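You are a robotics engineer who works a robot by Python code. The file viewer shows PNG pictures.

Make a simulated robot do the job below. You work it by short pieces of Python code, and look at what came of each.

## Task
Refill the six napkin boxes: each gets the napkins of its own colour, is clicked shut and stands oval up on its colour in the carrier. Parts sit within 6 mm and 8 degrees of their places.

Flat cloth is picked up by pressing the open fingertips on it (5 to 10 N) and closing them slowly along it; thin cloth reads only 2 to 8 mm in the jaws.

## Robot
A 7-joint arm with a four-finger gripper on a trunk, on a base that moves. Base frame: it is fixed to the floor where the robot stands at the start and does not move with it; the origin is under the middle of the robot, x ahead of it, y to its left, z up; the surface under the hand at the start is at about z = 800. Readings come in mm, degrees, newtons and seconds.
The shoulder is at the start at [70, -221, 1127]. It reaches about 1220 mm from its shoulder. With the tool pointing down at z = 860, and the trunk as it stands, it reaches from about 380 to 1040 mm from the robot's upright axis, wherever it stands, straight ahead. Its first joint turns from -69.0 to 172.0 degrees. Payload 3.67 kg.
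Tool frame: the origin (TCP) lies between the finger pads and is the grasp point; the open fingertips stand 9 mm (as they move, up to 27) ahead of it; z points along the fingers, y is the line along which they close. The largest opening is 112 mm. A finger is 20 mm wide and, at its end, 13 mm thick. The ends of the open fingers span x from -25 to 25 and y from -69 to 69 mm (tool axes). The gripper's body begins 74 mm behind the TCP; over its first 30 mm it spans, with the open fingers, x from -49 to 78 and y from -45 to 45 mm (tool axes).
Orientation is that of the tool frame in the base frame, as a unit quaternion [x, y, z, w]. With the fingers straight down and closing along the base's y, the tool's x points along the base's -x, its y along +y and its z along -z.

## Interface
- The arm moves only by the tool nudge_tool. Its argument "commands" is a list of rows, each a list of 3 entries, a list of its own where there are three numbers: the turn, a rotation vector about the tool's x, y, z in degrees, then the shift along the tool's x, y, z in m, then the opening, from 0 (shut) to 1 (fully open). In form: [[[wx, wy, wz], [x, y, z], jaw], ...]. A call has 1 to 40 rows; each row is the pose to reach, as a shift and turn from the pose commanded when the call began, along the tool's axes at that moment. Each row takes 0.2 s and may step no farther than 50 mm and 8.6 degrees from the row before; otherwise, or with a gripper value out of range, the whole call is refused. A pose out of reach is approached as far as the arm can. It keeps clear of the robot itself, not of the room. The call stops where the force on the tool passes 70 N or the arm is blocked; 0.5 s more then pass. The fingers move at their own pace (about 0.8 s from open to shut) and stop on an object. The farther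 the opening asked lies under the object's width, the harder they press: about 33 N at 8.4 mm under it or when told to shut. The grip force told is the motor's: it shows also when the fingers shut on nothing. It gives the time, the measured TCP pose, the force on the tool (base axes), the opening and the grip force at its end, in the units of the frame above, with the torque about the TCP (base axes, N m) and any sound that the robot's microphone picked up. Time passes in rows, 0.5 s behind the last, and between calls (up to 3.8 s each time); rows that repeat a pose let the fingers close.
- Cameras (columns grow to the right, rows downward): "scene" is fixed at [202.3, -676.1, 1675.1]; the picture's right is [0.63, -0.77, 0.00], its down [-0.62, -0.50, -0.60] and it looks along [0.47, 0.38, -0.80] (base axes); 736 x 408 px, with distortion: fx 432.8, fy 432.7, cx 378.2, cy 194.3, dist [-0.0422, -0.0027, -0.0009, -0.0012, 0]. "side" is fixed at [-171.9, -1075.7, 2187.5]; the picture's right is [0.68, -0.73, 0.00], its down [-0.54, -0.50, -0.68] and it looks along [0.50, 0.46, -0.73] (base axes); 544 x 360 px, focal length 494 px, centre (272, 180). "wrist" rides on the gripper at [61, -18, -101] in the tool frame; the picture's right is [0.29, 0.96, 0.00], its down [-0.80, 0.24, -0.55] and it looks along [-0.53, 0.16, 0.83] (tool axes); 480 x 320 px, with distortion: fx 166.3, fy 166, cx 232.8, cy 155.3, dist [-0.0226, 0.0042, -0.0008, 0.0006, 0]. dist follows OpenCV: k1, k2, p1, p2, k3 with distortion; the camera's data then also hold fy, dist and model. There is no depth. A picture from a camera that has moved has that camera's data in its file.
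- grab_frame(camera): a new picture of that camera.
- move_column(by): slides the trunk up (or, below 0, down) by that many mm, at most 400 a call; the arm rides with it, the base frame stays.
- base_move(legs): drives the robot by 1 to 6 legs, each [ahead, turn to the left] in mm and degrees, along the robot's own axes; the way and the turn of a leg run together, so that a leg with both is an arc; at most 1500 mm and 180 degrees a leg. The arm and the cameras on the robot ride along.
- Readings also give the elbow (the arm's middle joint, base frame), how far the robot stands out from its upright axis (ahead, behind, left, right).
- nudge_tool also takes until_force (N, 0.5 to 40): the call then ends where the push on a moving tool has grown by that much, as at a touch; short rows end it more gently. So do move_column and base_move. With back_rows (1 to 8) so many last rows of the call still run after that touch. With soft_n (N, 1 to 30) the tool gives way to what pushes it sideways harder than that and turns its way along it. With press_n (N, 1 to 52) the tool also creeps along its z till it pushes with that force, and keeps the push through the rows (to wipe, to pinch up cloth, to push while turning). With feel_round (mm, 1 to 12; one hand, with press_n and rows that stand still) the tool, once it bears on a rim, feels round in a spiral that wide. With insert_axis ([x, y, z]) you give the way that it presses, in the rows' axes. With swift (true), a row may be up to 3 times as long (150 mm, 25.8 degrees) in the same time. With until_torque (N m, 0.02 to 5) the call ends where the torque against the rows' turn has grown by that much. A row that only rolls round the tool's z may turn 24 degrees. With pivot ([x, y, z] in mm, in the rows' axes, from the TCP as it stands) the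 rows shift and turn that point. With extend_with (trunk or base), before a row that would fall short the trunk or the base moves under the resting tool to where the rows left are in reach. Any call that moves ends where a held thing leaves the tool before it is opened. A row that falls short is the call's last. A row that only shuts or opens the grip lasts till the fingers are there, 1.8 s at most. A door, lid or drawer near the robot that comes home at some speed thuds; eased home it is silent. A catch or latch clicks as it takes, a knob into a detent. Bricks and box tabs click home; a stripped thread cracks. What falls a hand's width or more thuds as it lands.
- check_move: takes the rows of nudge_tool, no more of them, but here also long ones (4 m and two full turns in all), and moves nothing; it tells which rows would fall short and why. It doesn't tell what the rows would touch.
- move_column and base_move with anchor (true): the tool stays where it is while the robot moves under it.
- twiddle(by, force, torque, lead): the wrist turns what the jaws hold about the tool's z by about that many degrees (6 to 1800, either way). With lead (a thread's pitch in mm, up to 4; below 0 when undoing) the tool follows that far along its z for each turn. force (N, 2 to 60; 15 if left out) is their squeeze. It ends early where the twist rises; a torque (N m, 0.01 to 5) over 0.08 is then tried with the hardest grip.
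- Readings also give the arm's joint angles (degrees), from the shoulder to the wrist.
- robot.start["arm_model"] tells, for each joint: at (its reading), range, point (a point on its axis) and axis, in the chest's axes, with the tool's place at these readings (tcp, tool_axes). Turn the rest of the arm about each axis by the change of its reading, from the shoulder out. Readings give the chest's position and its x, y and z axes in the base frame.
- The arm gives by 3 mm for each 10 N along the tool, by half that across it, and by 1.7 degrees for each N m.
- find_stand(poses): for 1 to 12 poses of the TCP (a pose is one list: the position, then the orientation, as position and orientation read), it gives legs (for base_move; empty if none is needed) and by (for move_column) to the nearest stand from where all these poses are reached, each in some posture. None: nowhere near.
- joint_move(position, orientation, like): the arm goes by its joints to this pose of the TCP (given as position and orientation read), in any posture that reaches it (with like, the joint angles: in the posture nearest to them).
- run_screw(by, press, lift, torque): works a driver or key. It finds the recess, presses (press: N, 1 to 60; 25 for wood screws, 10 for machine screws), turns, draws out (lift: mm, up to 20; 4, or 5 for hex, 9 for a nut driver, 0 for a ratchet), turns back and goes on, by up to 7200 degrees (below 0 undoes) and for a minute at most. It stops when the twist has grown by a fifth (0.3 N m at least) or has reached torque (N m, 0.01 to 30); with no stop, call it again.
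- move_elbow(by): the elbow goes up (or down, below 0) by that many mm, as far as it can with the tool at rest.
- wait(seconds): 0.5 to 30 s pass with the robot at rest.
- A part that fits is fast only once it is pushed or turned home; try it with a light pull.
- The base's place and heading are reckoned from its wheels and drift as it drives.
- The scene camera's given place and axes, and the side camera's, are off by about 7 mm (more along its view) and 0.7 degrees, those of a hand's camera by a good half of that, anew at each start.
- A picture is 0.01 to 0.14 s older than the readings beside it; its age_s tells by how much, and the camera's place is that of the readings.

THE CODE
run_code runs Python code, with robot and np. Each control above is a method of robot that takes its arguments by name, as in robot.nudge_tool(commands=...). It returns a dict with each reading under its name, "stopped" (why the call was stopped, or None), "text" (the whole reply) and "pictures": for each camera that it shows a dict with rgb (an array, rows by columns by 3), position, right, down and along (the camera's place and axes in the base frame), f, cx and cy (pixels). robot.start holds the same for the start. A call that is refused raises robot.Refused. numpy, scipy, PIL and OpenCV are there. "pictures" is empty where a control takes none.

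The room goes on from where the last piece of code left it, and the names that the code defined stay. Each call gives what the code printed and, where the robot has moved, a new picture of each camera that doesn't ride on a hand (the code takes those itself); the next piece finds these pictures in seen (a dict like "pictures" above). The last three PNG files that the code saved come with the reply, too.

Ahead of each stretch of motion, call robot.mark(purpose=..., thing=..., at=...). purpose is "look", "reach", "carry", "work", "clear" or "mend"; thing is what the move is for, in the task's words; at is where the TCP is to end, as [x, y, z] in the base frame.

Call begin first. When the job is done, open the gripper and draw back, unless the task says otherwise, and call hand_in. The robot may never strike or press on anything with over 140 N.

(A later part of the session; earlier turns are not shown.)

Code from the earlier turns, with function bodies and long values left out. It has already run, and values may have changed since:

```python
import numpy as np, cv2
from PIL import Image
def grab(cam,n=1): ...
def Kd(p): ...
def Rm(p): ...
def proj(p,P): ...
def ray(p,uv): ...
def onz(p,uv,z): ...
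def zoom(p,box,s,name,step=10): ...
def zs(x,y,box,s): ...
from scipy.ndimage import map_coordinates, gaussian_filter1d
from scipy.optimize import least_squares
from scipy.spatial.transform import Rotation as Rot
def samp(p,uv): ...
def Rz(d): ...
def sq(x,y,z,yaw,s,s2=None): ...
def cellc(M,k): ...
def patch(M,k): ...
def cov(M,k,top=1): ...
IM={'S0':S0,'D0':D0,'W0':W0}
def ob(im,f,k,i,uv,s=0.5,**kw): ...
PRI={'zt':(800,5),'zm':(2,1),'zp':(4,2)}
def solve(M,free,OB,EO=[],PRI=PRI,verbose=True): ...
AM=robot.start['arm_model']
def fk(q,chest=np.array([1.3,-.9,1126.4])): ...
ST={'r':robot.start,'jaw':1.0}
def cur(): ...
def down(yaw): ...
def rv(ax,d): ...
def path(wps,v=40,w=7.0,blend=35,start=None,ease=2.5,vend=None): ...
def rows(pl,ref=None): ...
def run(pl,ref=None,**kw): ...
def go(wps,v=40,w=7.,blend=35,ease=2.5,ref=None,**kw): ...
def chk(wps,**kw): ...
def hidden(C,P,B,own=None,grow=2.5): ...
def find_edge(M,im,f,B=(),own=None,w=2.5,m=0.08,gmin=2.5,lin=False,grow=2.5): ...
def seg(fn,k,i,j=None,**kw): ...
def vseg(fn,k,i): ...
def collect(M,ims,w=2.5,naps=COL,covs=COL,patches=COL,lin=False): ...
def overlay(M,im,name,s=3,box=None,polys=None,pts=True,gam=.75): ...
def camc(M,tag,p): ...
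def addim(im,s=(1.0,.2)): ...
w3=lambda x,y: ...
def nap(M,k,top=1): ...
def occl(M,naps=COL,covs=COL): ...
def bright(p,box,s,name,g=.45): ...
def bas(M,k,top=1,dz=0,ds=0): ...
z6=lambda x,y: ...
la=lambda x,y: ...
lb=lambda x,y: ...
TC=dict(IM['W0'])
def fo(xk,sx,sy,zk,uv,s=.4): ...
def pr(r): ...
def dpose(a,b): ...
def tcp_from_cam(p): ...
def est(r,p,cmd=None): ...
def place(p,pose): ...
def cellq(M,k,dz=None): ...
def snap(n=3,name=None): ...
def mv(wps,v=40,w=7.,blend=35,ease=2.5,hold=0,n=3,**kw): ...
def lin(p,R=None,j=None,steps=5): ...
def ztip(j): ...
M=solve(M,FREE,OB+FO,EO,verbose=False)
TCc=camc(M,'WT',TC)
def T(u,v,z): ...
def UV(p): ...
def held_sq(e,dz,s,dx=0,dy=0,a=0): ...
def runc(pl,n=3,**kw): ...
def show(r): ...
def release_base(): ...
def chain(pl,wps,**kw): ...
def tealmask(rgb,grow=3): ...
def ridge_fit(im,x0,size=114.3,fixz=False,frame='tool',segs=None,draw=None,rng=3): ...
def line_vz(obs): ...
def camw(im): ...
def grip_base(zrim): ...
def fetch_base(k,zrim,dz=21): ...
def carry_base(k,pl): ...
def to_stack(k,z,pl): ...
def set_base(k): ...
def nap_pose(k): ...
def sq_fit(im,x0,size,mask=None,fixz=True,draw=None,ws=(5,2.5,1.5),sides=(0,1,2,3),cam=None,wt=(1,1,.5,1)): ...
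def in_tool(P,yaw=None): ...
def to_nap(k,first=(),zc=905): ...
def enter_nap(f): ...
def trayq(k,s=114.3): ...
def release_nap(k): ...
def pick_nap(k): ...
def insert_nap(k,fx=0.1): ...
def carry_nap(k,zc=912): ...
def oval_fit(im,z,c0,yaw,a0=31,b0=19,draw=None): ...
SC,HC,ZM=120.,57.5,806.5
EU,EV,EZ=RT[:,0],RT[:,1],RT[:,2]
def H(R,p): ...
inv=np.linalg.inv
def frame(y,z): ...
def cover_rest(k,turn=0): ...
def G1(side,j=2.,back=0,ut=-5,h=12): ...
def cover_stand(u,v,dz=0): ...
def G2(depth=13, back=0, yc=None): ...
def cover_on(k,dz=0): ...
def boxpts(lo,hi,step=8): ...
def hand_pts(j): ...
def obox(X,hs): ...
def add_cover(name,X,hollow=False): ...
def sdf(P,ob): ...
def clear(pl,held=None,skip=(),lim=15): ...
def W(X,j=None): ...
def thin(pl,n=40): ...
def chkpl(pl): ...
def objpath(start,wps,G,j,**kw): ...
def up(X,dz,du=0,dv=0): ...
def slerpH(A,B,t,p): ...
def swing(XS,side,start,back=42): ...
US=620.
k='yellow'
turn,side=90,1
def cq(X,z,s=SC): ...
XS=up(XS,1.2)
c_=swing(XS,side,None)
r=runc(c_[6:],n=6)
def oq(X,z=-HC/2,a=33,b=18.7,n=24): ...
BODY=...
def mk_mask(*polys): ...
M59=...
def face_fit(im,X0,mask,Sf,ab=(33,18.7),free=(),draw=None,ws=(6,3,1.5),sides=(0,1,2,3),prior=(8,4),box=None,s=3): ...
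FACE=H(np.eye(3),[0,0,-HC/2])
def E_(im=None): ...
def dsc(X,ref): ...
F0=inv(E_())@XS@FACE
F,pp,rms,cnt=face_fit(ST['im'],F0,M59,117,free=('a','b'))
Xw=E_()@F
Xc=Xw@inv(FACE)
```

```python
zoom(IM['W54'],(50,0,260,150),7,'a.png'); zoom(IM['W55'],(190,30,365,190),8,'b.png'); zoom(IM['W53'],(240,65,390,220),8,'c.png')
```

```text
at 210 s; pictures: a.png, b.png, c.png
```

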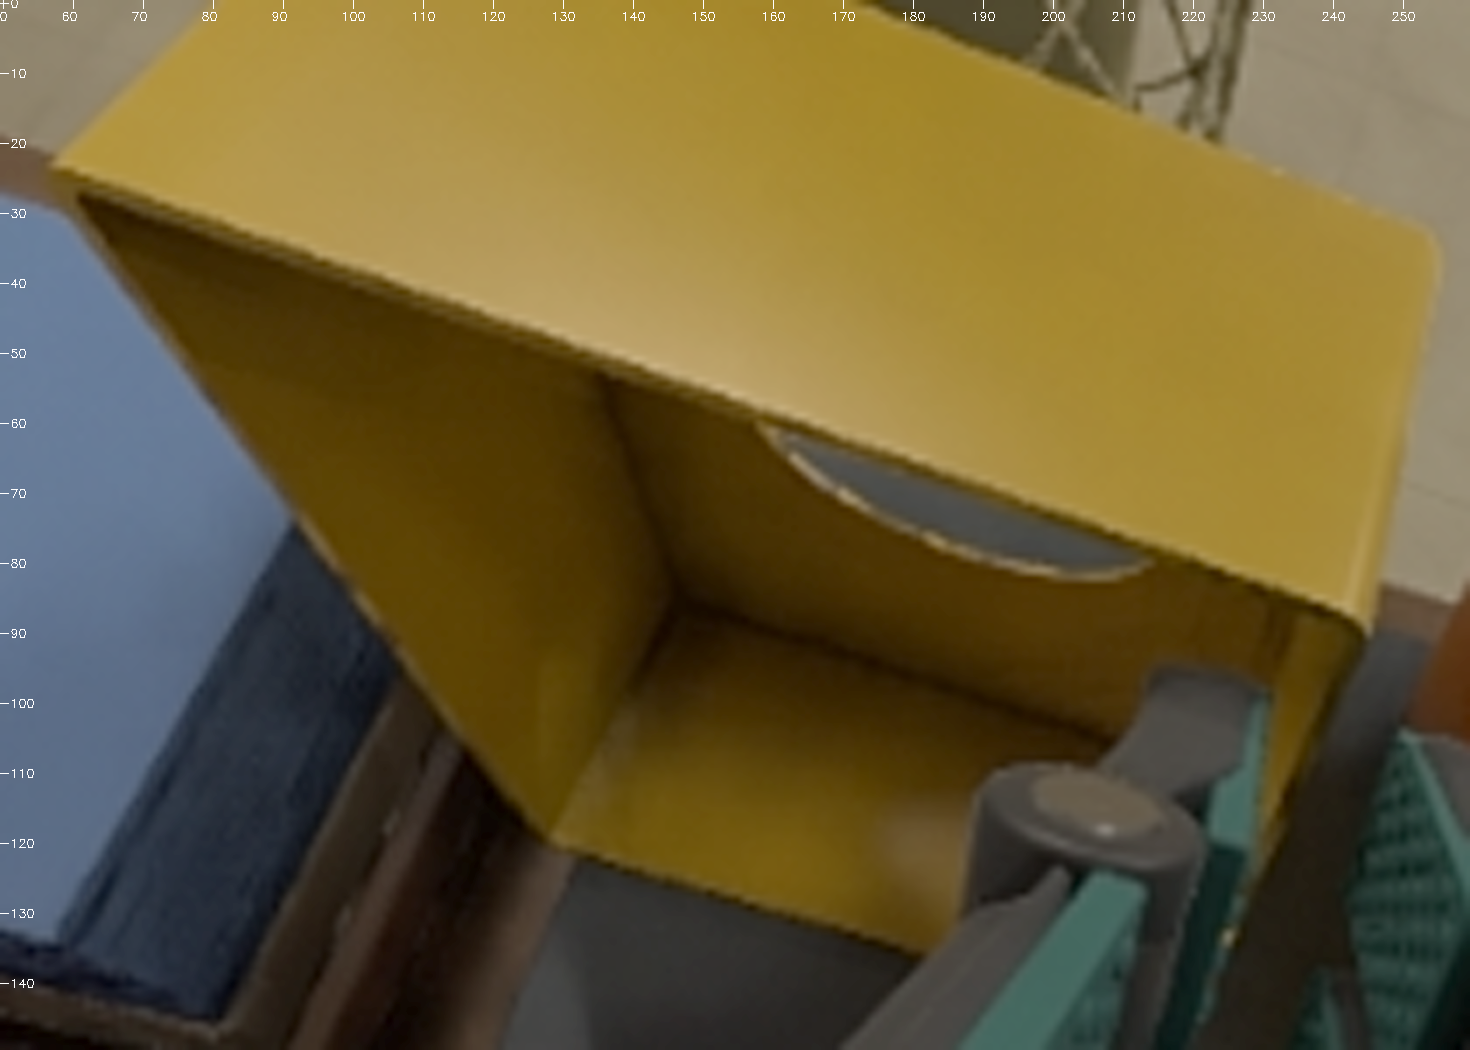

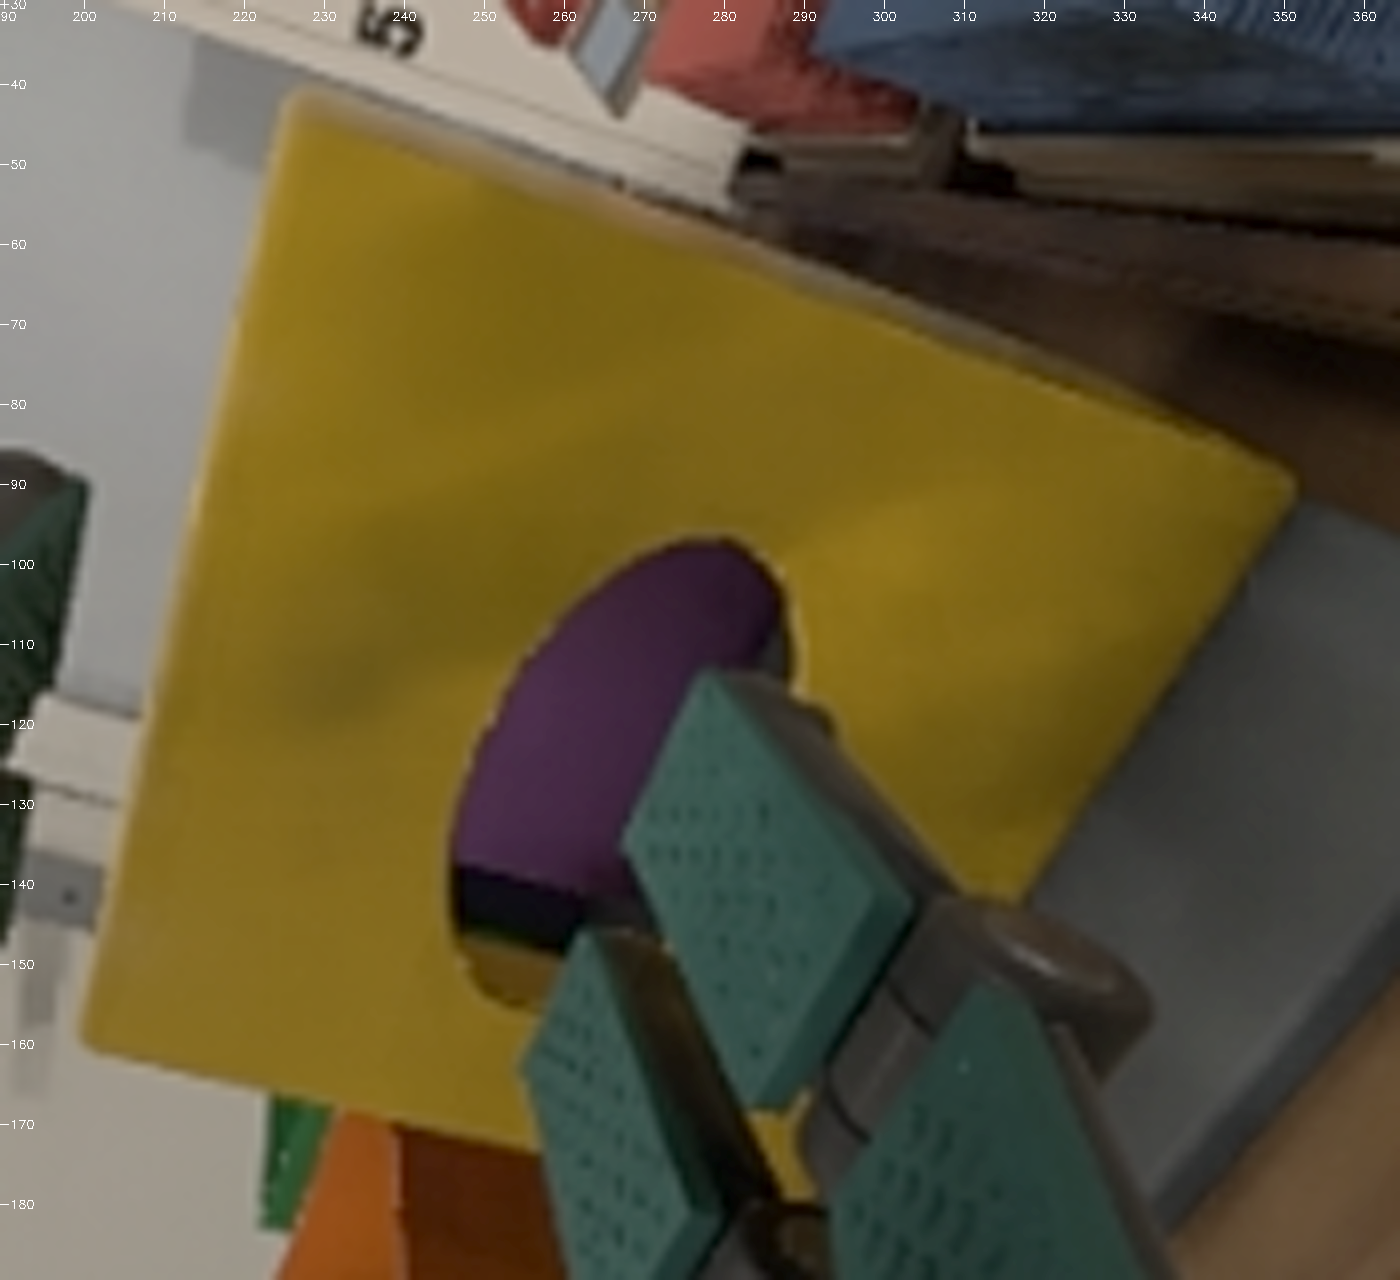

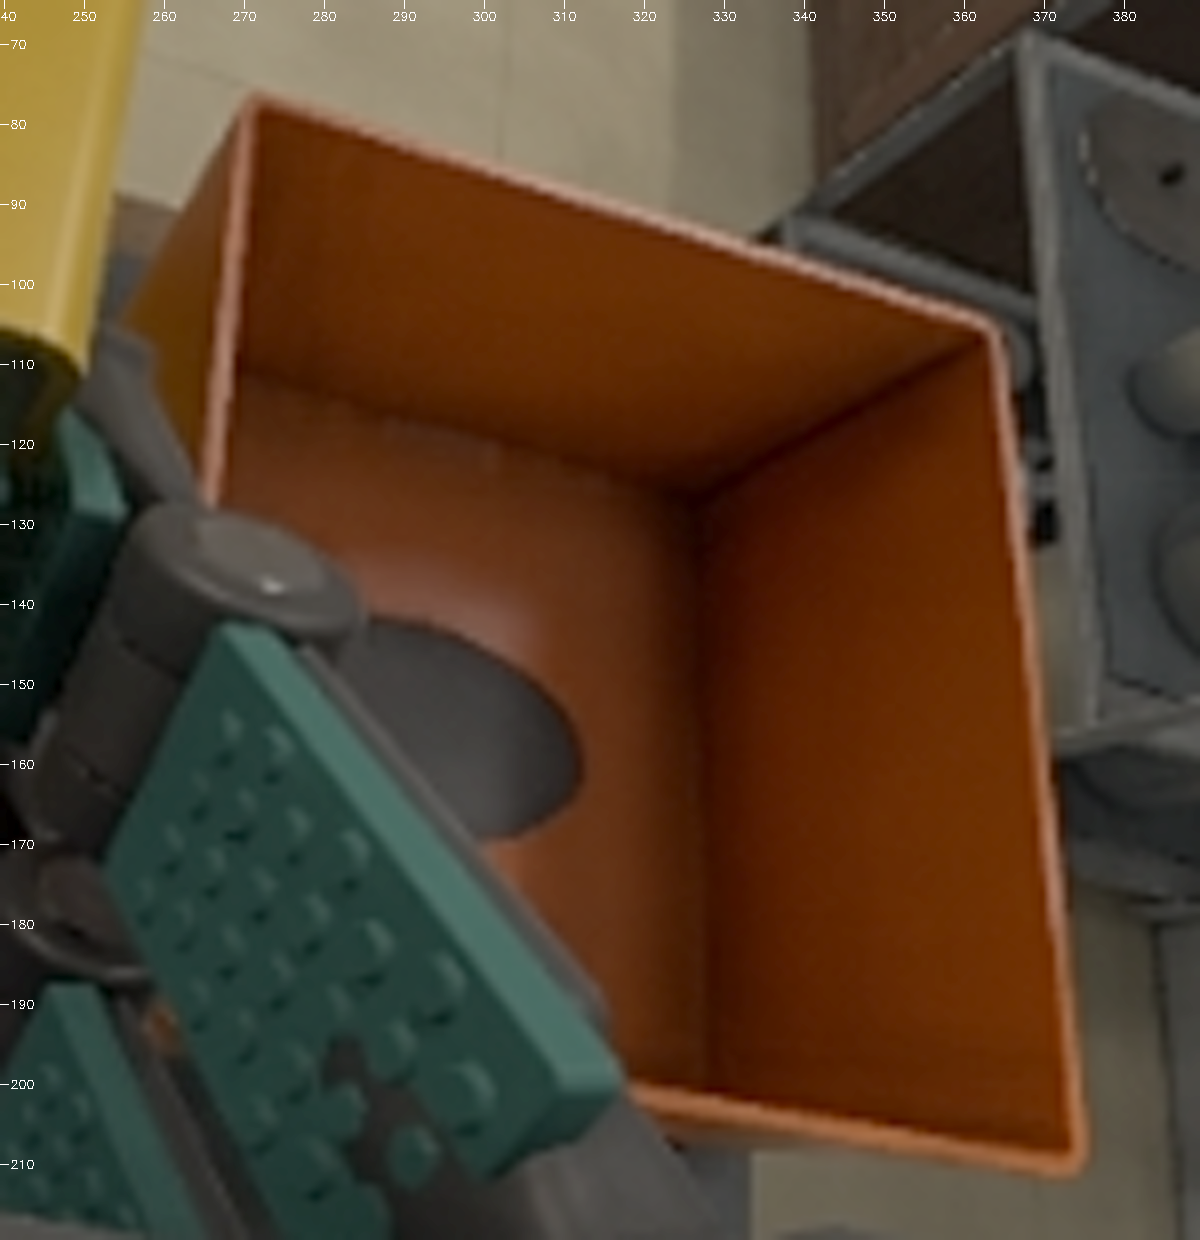

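```python
za=lambda x,y:zs(x,y,(50,0),7); zb=lambda x,y:zs(x,y,(190,30),8); zc=lambda x,y:zs(x,y,(240,65),8)
def nrm(im,uvs):
    K,dd=Kd(IM[im]); e=cv2.undistortPointsIter(np.array(uvs,float).reshape(-1,1,2),K,dd,None,None,(3,50,1e-9)).reshape(-1,2); return np.c_[e,np.ones(len(e))]
m=dict(M); m.update(su=US,sv=228.,sa=0.,sl=-1.5,sz=866.,Sm=120.,Sf=117.,Hc=57.,oa=33.,ob=18.7,wt=1.8)
def Xs(m): return H(Rz(m['sa'])@frame(EV,EU)@rv([0,1,0],m['sl']),T(m['su'],m['sv'],m['sz']))
def fr(m,mouth,X=None,ds=0): X=Xs(m) if X is None else X; return cq(X,m['Hc']/2*(1 if mouth else -1),(m['Sm'] if mouth else m['Sf'])+ds)
# corners 0:(top,right) 1:(top,left) 2:(bottom,left) 3:(bottom,right)
def ed(mouth,i,ds=None): return lambda m:fr(m,mouth,ds=0 if ds is None else -2*m['wt'])[[i,(i+1)%4]]
def lo(i): return lambda m:np.array([fr(m,0)[i],fr(m,1)[i]])
E=[('W54',ed(1,0),nrm('W54',[za(100,180),za(600,349),za(1000,484),za(1300,585)]),.5),
('W54',ed(1,0,1),nrm('W54',[za(100,199),za(400,301),za(650,386)]),.5),
('W54',ed(1,3),nrm('W54',[za(70,215),za(297,522),za(480,765)]),.5),
('W54',ed(1,2),nrm('W54',[za(580,855),za(900,950)]),.5),
('W54',ed(1,1),nrm('W54',[za(1340,700),za(1270,870)]),.8),
('W54',ed(0,0),nrm('W54',[za(900,15),za(1215,145),za(1400,220)]),.5),
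('W54',lo(0),nrm('W54',[za(190,10),za(70,143)]),1.5),
('W54',lo(1),nrm('W54',[za(1437,300),za(1378,590)]),1.5),
('W55',ed(0,0),nrm('W55',[zb(268,165),zb(187,520),zb(88,980)]),.5),
('W55',ed(0,1),nrm('W55',[zb(110,1058),zb(330,1108),zb(530,1153)]),.5),
('W55',ed(0,2),nrm('W55',[zb(1280,530),zb(1150,720),zb(1030,895)]),.5),
('W55',ed(0,3),nrm('W55',[zb(400,145),zb(750,270),zb(1150,418)]),1.),
('W55',ed(1,3),nrm('W55',[zb(450,126),zb(700,210),zb(1000,330)]),1.)]
def Xo(m): return H(Rz(m['c_orange_a']),[m['c_orange_x'],m['c_orange_y'],ZM+m['Hc']/2])
def eo(i,inner=0): return lambda m:fr(m,1,Xo(m),-2*m['wt']*inner)[[i,(i+1)%4]]
E+=[('W53',eo(0),nrm('W53',[zc(300,100),zc(700,222),zc(970,308)]),.5),('W53',eo(0,1),nrm('W53',[zc(300,119),zc(700,242),zc(970,328)]),.5),
('W53',eo(1),nrm('W53',[zc(1008,370),zc(1058,780),zc(1086,1120)]),.5),('W53',eo(1,1),nrm('W53',[zc(994,370),zc(1043,780),zc(1071,1120)]),.5),
('W53',eo(2),nrm('W53',[zc(650,1110),zc(1040,1173)]),.5),('W53',eo(2,1),nrm('W53',[zc(650,1087),zc(1040,1150)]),.5),
('W53',eo(3),nrm('W53',[zc(238,130),zc(202,470)]),.5),('W53',eo(3,1),nrm('W53',[zc(254,130),zc(221,470)]),.5)]
ovp=onz  # oval points as ray/plane residuals
OVP=[zb(712,537),zb(620,572),zb(530,655),zb(470,760),zb(449,860),zb(463,960),zb(520,1008),zb(775,590),zb(794,660)]
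free=['su','sv','sa','sl','sz','Sm','Sf','Hc','oa','ob','wt','c_orange_x','c_orange_y','c_orange_a']+[f'{im}_{i}' for im in('W53','W54','W55') for i in range(6)]
def res(x):
    mm=dict(m); mm.update(zip(free,x)); r=[]; cams={im:camc(mm,im,IM[im]) for im in('W53','W54','W55')}
    for im,f,pts,s in E:
        A_,B_=f(mm); p=cams[im]; n=Rm(p)@np.cross(A_-p['position'],B_-p['position']); n/=np.linalg.norm(n[:2]); r.append(pts@n*p['f']/s)
    p=cams['W55']; Xi=inv(Xs(mm)@H(np.eye(3),[0,0,-mm['Hc']/2])); o=Xi[:3,:3]@p['position']+Xi[:3,3]; d=ray(p,OVP)@Xi[:3,:3].T; q=o+d*(-o[2]/d[:,2])[:,None]
    r.append((np.hypot(q[:,0]/mm['ob'],q[:,1]/mm['oa'])-1)*24/.6)
    r.append([(fr(mm,0)[2:,2].mean()-ZM)/.8,(fr(mm,1)[2:,2].mean()-fr(mm,0)[2:,2].mean())/.2])
    r.append([mm[k_]/PRI[k_][1] for k_ in free if k_[0]=='W'])
    return np.concatenate(r)
o=least_squares(res,[m[k_] for k_ in free],loss='soft_l1'); sd=np.sqrt(np.diag(np.linalg.pinv(o.jac.T@o.jac)))
print(np.sqrt(np.mean(o.fun**2)),', '.join(f'{a_}={v:.1f}±{s_:.1f}' for a_,v,s_ in zip(free,o.x,sd))); print(o.fun.round(1))
m.update(zip(free,o.x))
overlay(m,'S9','b.png',12,(200,80,290,170),[fr(m,0),fr(m,1)],pts=False)
```

```text
0.8569481996879015 su=616.7±0.8, sv=228.2±0.7, sa=-1.8±0.3, sl=-1.8±0.2, sz=867.1±1.0, Sm=120.3±0.6, Sf=116.5±0.7, Hc=57.6±0.8, oa=32.6±0.6, ob=18.9±0.4, wt=2.4±0.2, c_orange_x=655.8±0.8, c_orange_y=307.0±0.9, c_orange_a=-4.2±0.3, W53_0=-0.1±0.6, W53_1=0.1±0.6, W53_2=1.0±1.1, W53_3=-0.0±0.1, W53_4=-0.1±0.1, W53_5=0.0±0.1, W54_0=-0.2±0.6, W54_1=0.4±0.8, W54_2=-0.5±0.9, W54_3=-0.0±0.1, W54_4=-0.0±0.1, W54_5=0.0±0.1, W55_0=2.0±1.1, W55_1=1.2±1.0, W55_2=-0.2±0.6, W55_3=-0.1±0.2, W55_4=0.0±0.1, W55_5=0.0±0.1
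[ 0.8  0.1 -0.6 -1.6  0.  -0.1 -0.1 -0.1 -0.6 -0.2  0.9  0.3  0.4 -0.9
 -1.   0.4  0.6 -1.1 -2.8  0.1  0.6  0.7  0.4 -1.  -1.8 -1.2 -0.8  0.4
  0.3  0.3 -0.6 -0.5 -0.6  0.1  1.  -0.1 -0.5 -1.  -0.8  0.4  0.3  0.7
 -0.  -1.3  0.5  0.2 -1.2  0.3 -0.4 -0.  -0.3  0.5  0.5 -0.4 -0.  -0.6
  0.8 -0.3  0.2  0.6 -0.2  0.1  0.4 -0.9 -0.9  1.9 -0.6 -0.2  0.2  1.7
 -0.3 -0.6  0.1 -0.3  0.7 -0.9 -0.1 -0.5  0.3  3.4  2.1 -0.4 -1.   0.2
  0. ]
at 210 s; pictures: b.png
```

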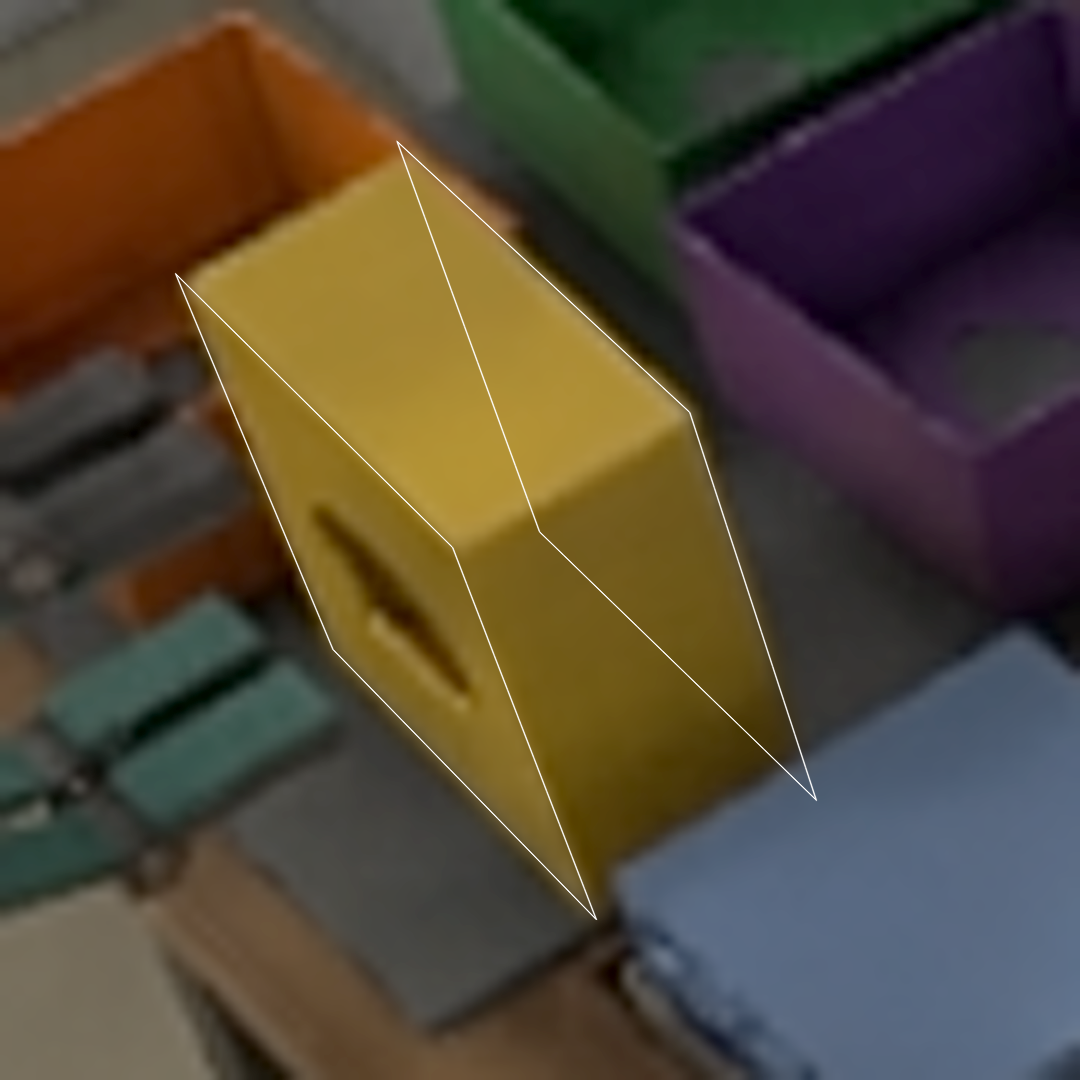

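```python
SF,SM,HC,DR=116.5,120.3,57.6,1.85; OA,OB_=32.7,18.9; J2=45.9
FACE=H(np.eye(3),[0,0,-HC/2])
def G2(depth=13,back=0):
    d=np.radians(DR); y=np.array([np.cos(d),0,np.sin(d)]); z=np.array([-np.sin(d),0,np.cos(d)])
    return H(frame(y,z),np.array([-SF/2,0,-HC/2])+y*J2/2+z*(depth-ztip(J2)-back))
def camH(p): return H(Rm(p).T,p['position'])
Xt=camH(TCc)@inv(camH(camc(m,'W55',IM['W55'])))@Xs(m)     # cover in the tool frame
F,pp,rms,cnt=face_fit('W55',Xt@FACE,M59,SF,(OA,OB_),ws=(2.5,1.5),draw='a.png',box=(180,20,380,200),s=6); print(dsc(F,Xt@FACE),rms,cnt)
print('grasp from here',dsc(Xt@G2(),np.eye(4)))
def CM(): return H(ST['cmd'][1],ST['cmd'][0])
Xc=CM()@Xt
a=[W(Xc@G2(back=b_),57.7) for b_ in (33,25,19,15,11,7,4,1.4)]
print(chkpl(a))
```

```text
([1.0, 0.6, 2.7], [-0.89, 0.93, 0.06]) 0.86 [40, 24, 19, 35, 48]
grasp from here ([-1.6, 2.0, 39.6], [3.49, 2.07, -0.03])
would fall short: row 1, 2, 3 (row 1: joint 2, 6 at its end (1 is at the shoulder); short by 5.0 mm and 3.0 degrees; another posture of the arm reaches the last pose; with extend_with the robot looks for a place from which the rows are in reach)
at 210 s; pictures: scene, side, a.png
```

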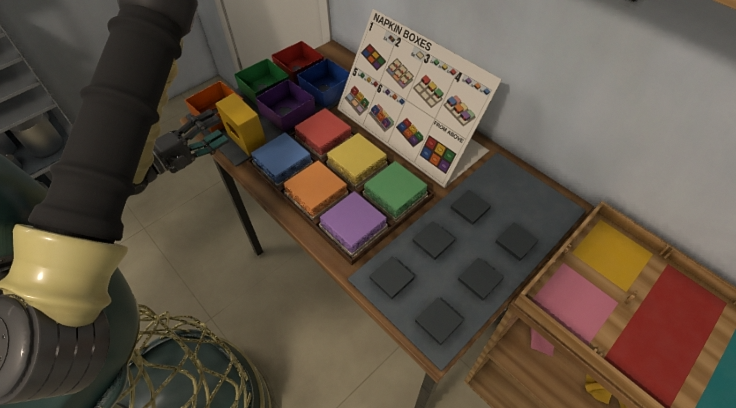

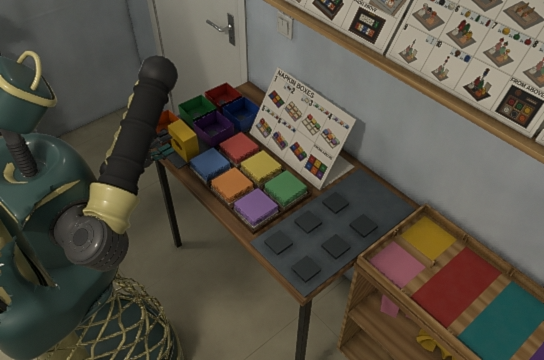

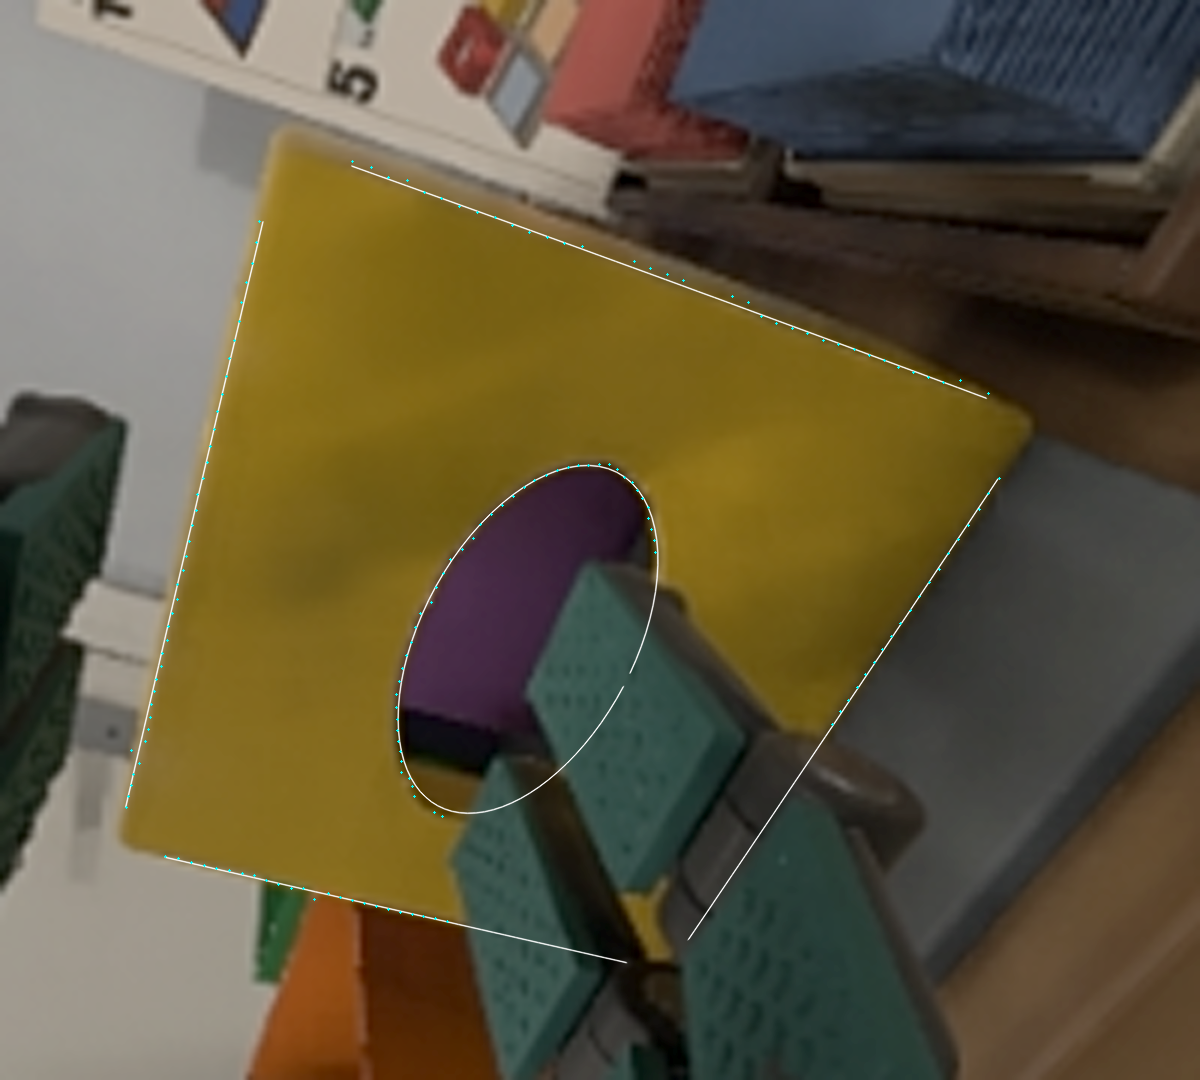

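```python
RNG=np.array(AM['range'])
def ik_margin(X,q0,dz=0):
    ch=np.array([.7,-.5,1126.4+dz])
    def f(q):
        P,R=fk(q,ch); return np.r_[P[-1]-X[:3,3],np.degrees(Rot.from_matrix(R@X[:3,:3].T).as_rotvec())*3]
    out=[]
    for q2 in (-23,-18,-13,-8,0,10,20):
        o=least_squares(lambda y:f(np.r_[y[0],q2,y[1:]]),np.delete(q0,1)); q0=np.r_[o.x[0],q2,o.x[1:]]
        out.append((q2,round(q0[5]),round(q0[4]),round(q0[3])) if o.cost<.1 else None)
    return out
q0=np.array(ST['r']['joint angles'])
print('now',ik_margin(Xc@G2(),q0))
for u_,yaw,dz in ((620,0,0),(635,0,0),(635,10,0),(635,20,0),(620,0,-100),(620,0,100)):
    X=cover_stand(u_,228); X[:3,:3]=Rz(yaw)@X[:3,:3]@rv([0,1,0],-1.8)
    print(u_,yaw,dz,ik_margin(X@G2(back=40),q0,dz))
Xg=Xc@G2(); C0=CM()
a=[W(slerpH(C0,Xg,t,(Xc@G2(back=b_))[:3,3]),57.7) for b_,t in ((34,.05),(27,.25),(21,.5),(16,.75),(12,.9),(8,1),(4.5,1),(1.4,1))]
print(chkpl(a))
```

```text
now [(-23, -115, -137, 119), (-18, -119, -144, 119), (-13, -124, -152, 119), (-8, -127, -161, 119), (0, -129, -182, 119), None, None]
620 0 0 [(-23, -120, -139, 122), (-18, -124, -146, 122), (-13, -128, -155, 122), (-8, -131, -166, 122), (0, -132, -189, 122), None, None]
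635 0 0 [(-23, -118, -139, 121), (-18, -122, -146, 121), (-13, -126, -154, 121), (-8, -129, -165, 121), (0, -130, -186, 121), None, None]
635 10 0 [(-23, -114, -148, 126), (-18, -117, -154, 126), (-13, -120, -160, 126), (-8, -122, -168, 126), (0, -123, -182, 126), (10, -118, -204, 126), None]
635 20 0 [(-23, -110, -159, 130), (-18, -112, -164, 130), (-13, -114, -169, 130), (-8, -115, -175, 130), (0, -115, -184, 130), (10, -112, -198, 130), (20, -100, -215, 130)]
620 0 -100 [(-23, -110, -129, 127), (-18, -117, -135, 127), (-13, -123, -143, 127), (-8, -128, -153, 127), (0, -133, -178, 127), None, None]
620 0 100 [(-23, -124, -147, 115), (-18, -127, -155, 115), (-13, -130, -165, 115), (-8, -131, -176, 115), (0, -129, -197, 115), (10, -112, -230, 115), None]
every row is in reach
at 210 s; pictures: scene, side
```

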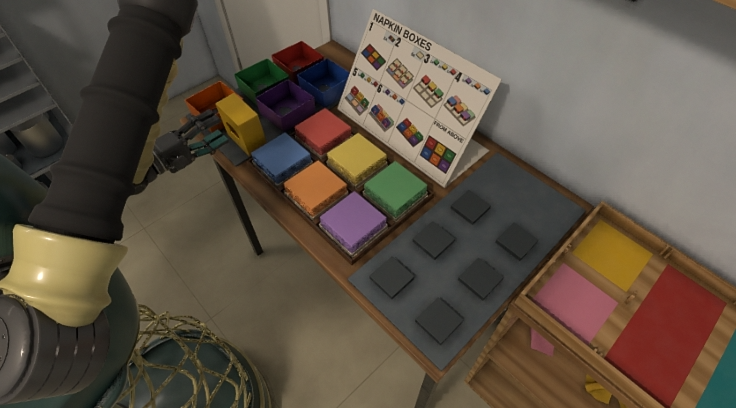

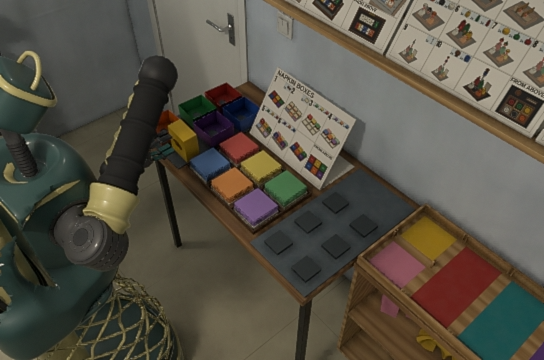

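```python
a=[W(slerpH(C0,Xg,t,(Xc@G2(back=b_))[:3,3]),57.7) for b_,t in ((34,.05),(27,.25),(21,.5),(16,.75),(12,.9),(8,1),(6.5,1))]
Sb4=IM['S9']
r=runc(a,n=6); print(r['joint angles'])
Xw=Xs(m)
Xt2=inv(CM())@Xc
def ov_tool(im,Xt,name,box=None,s=3):
    q=dict(TC); q['rgb']=IM[im]['rgb']; IM['WX']=q
    overlay(M,'WX',name,s,box,[cq(Xt,-HC/2,SF),oq(Xt,-HC/2,OA,OB_,40)],pts=False)
ov_tool(ST['im'],Xt2,'a.png')
IM['S9']=grab('scene',8); overlay(m,'S9','b.png',12,(200,80,290,170),[fr(m,0),fr(m,1)],pts=False)
```

```text
t 212.2 p [592.0, 164.9, 902.3] z [0.988, -0.143, 0.056] yaw -100.2 F [0.1, 0.1, 0.4] T [0.0, -0.03, 0.02] w 57.0 g 0.1 stop: 
    W56 est [592.  164.4 903.4] est-cmd [ 0.56 -1.54  1.98 -0.01  0.27  0.06]
[116.8, -23.3, 42.7, 119.6, -136.1, -114.8, 71.1]
at 212 s; pictures: scene, side, a.png, b.png
```

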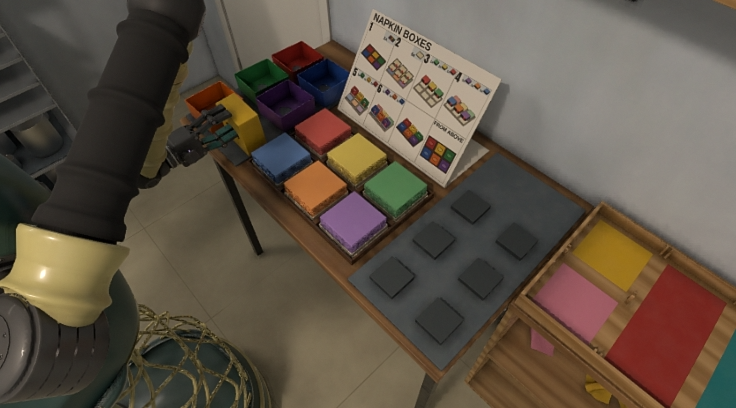

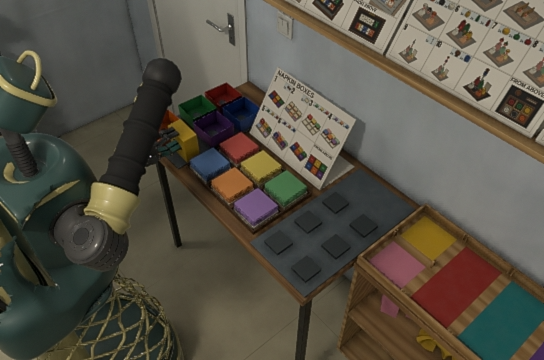

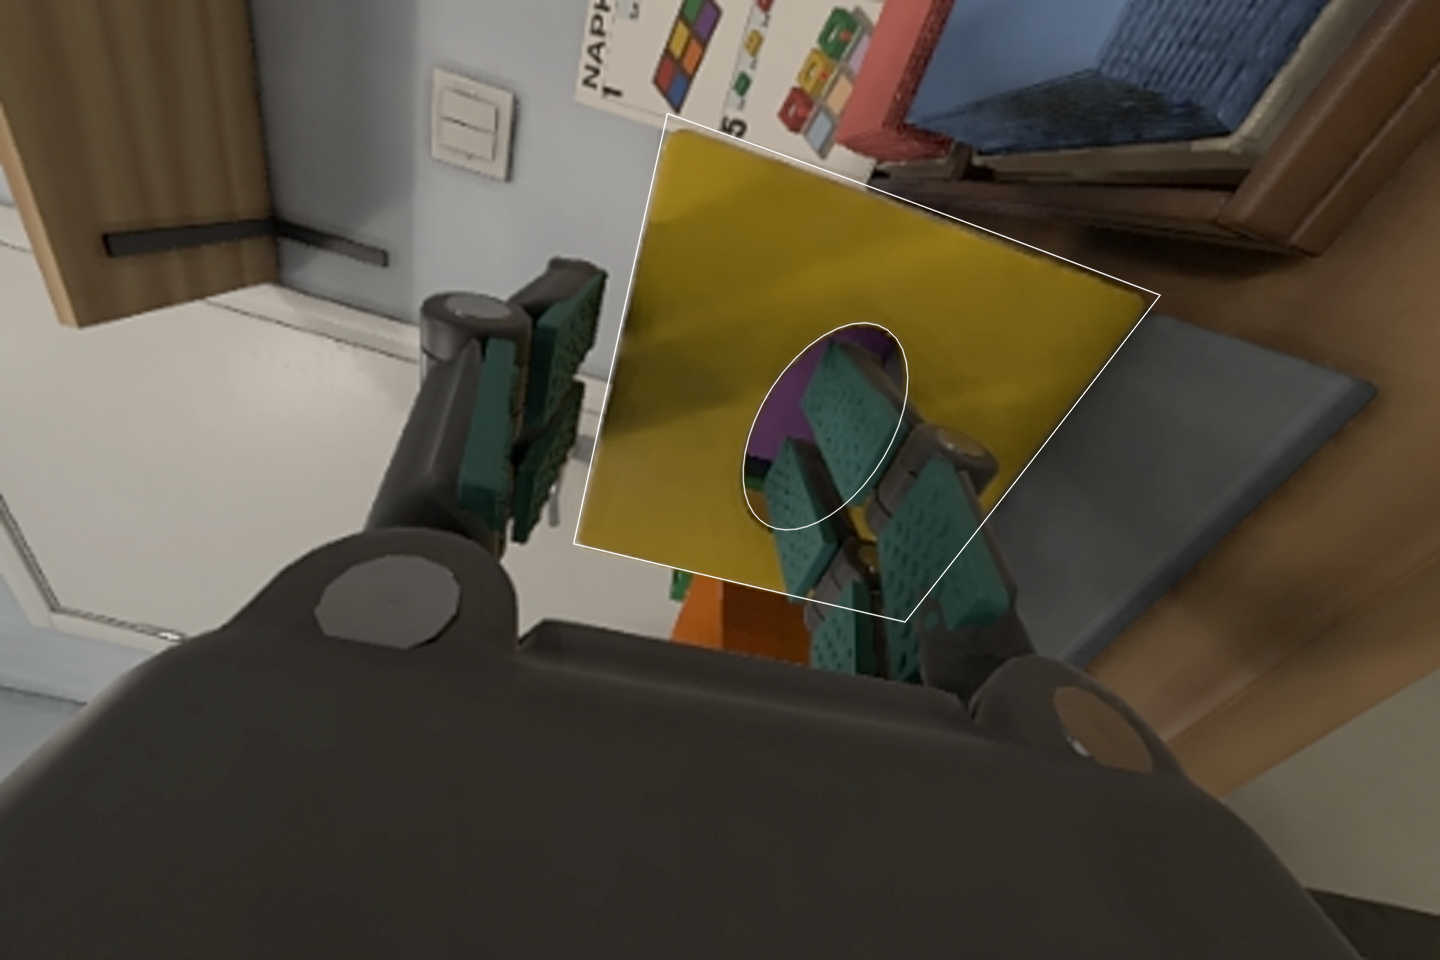

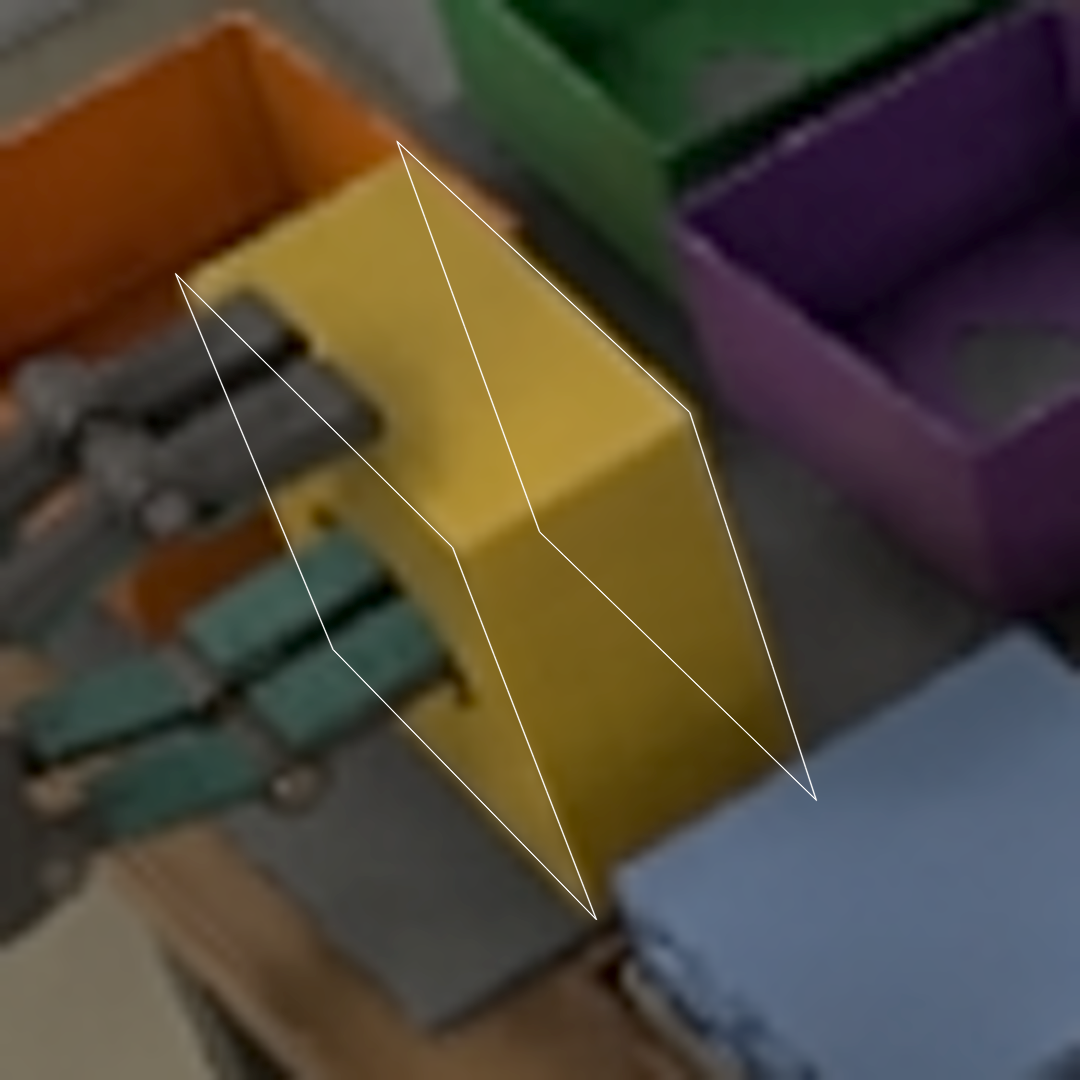

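```python
D=inv(E_('W56'))@E_('W55')
for sc_ in (1,.98,.96):
    Fa,_,r1,_=face_fit('W55',Xt@FACE,M59,114.5*sc_,(OA*sc_,OB_*sc_),ws=(2.5,1.5),prior=(15,4))
    Fb,_,r2,_=face_fit('W56',Xt2@FACE,M59,114.5*sc_,(OA*sc_,OB_*sc_),ws=(4,2.5,1.5),prior=(15,4),draw='a.png' if sc_==1 else None,box=(180,20,400,220),s=6)
    print(sc_,r1,r2,dsc(Fb,D@Fa),dsc(Fa,Xt@FACE),dsc(Fb,Xt2@FACE))
print((Xt2@FACE)[:3,3].round(1), dsc(inv(E_('W56'))@E_('W55')@Xt,Xt2))
```

```text
1 0.94 0.96 ([-0.7, -0.2, 0.8], [-0.0, 0.17, -0.1]) ([0.1, -0.4, -0.3], [-0.24, 0.2, 0.03]) ([-0.0, 0.2, -0.5], [-0.35, -0.06, -0.05])
0.98 0.74 0.96 ([-0.6, -0.2, 1.2], [-0.05, 0.05, -0.05]) ([-1.0, -1.5, -3.1], [-0.23, 0.34, -0.02]) ([-1.0, -0.9, -2.8], [-0.38, -0.05, -0.05])
0.96 0.71 0.96 ([-0.4, -0.2, 1.6], [0.02, -0.12, -0.15]) ([-2.1, -2.6, -5.8], [-0.29, 0.51, 0.08]) ([-1.9, -2.0, -5.2], [-0.38, -0.04, -0.05])
[ 0.  35.3 17.5] ([0.4, 0.9, -0.9], [-0.11, -0.43, 0.03])
at 212 s; pictures: a.png
```

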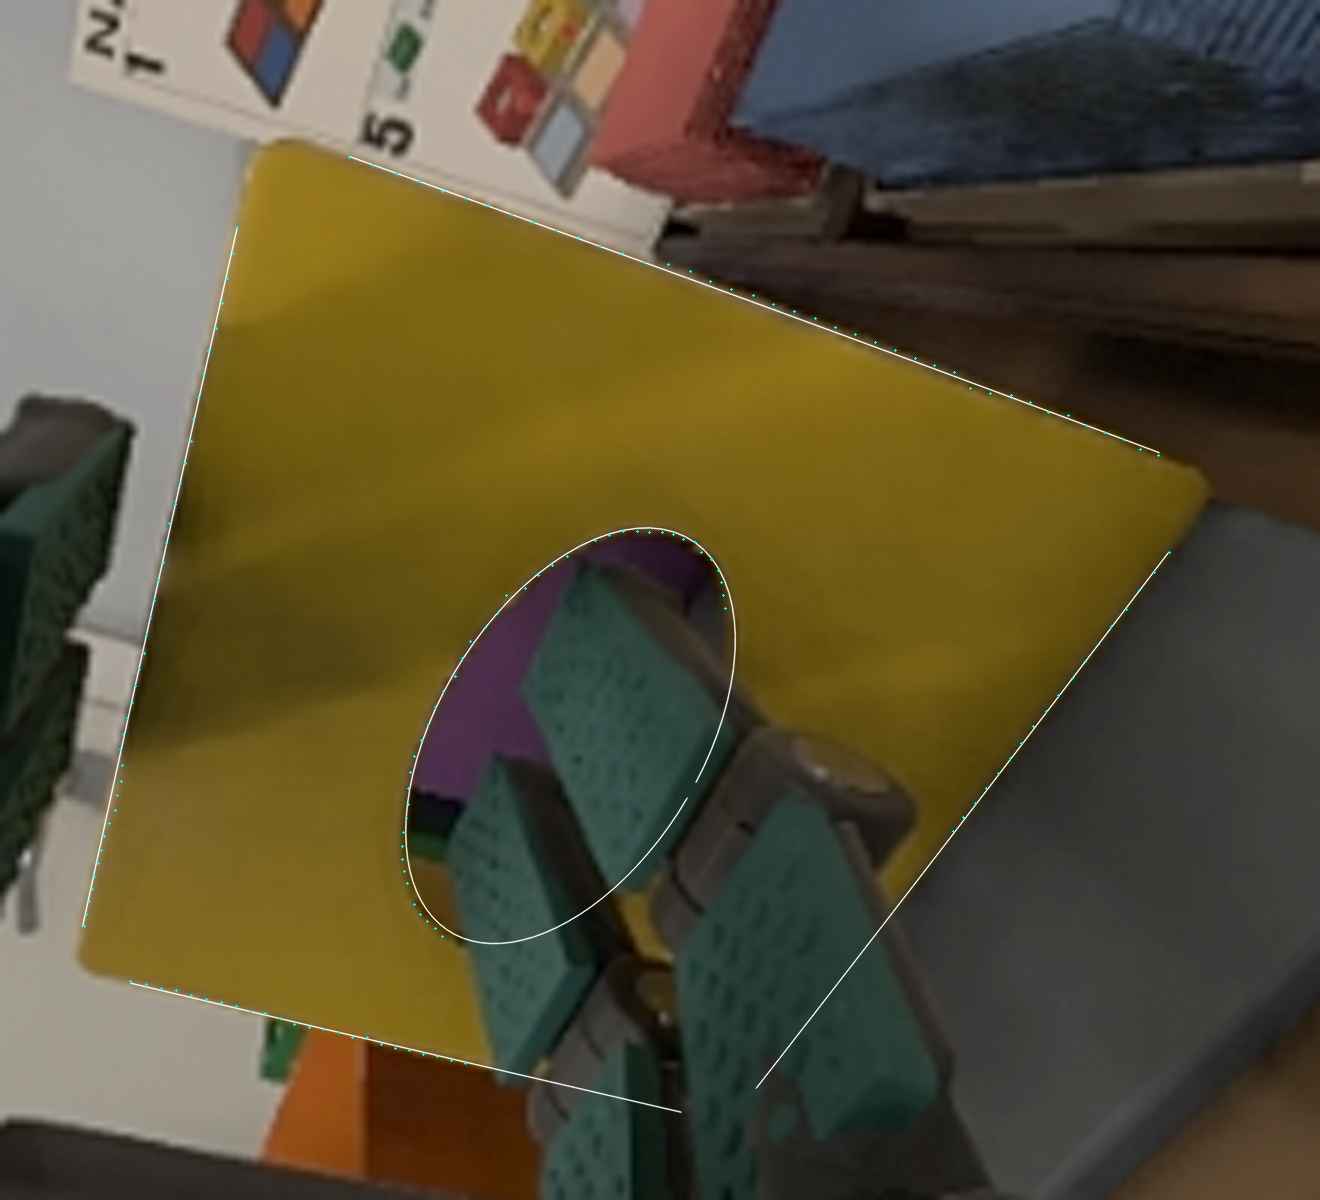

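```python
a=[W(Xc@G2(back=4),57.7),W(Xc@G2(back=1.8),54),W(Xc@G2(back=.8),49),W(Xc@G2(back=.5),44),W(Xc@G2(back=.5),38),W(Xc@G2(back=.5),38)]
r=runc(a,n=6); print(r['joint angles'])
ov_tool(ST['im'],inv(G2()),'a.png')
```

```text
t 213.4 p [596.7, 163.5, 903.0] z [0.987, -0.145, 0.063] yaw -93.3 F [-1.5, -1.1, 3.0] T [0.06, -0.12, -0.03] w 46.6 g 32.1 stop: 
    {'mean force': [-0.77, -0.5, 1.5]}
    W57 est [596.9 163.3 903.2] est-cmd [-0.44 -1.72  1.45  0.29 -0.14  0.07]
[116.9, -23.3, 42.2, 119.1, -136.5, -114.4, 71.3]
at 213 s; pictures: scene, side, a.png
```

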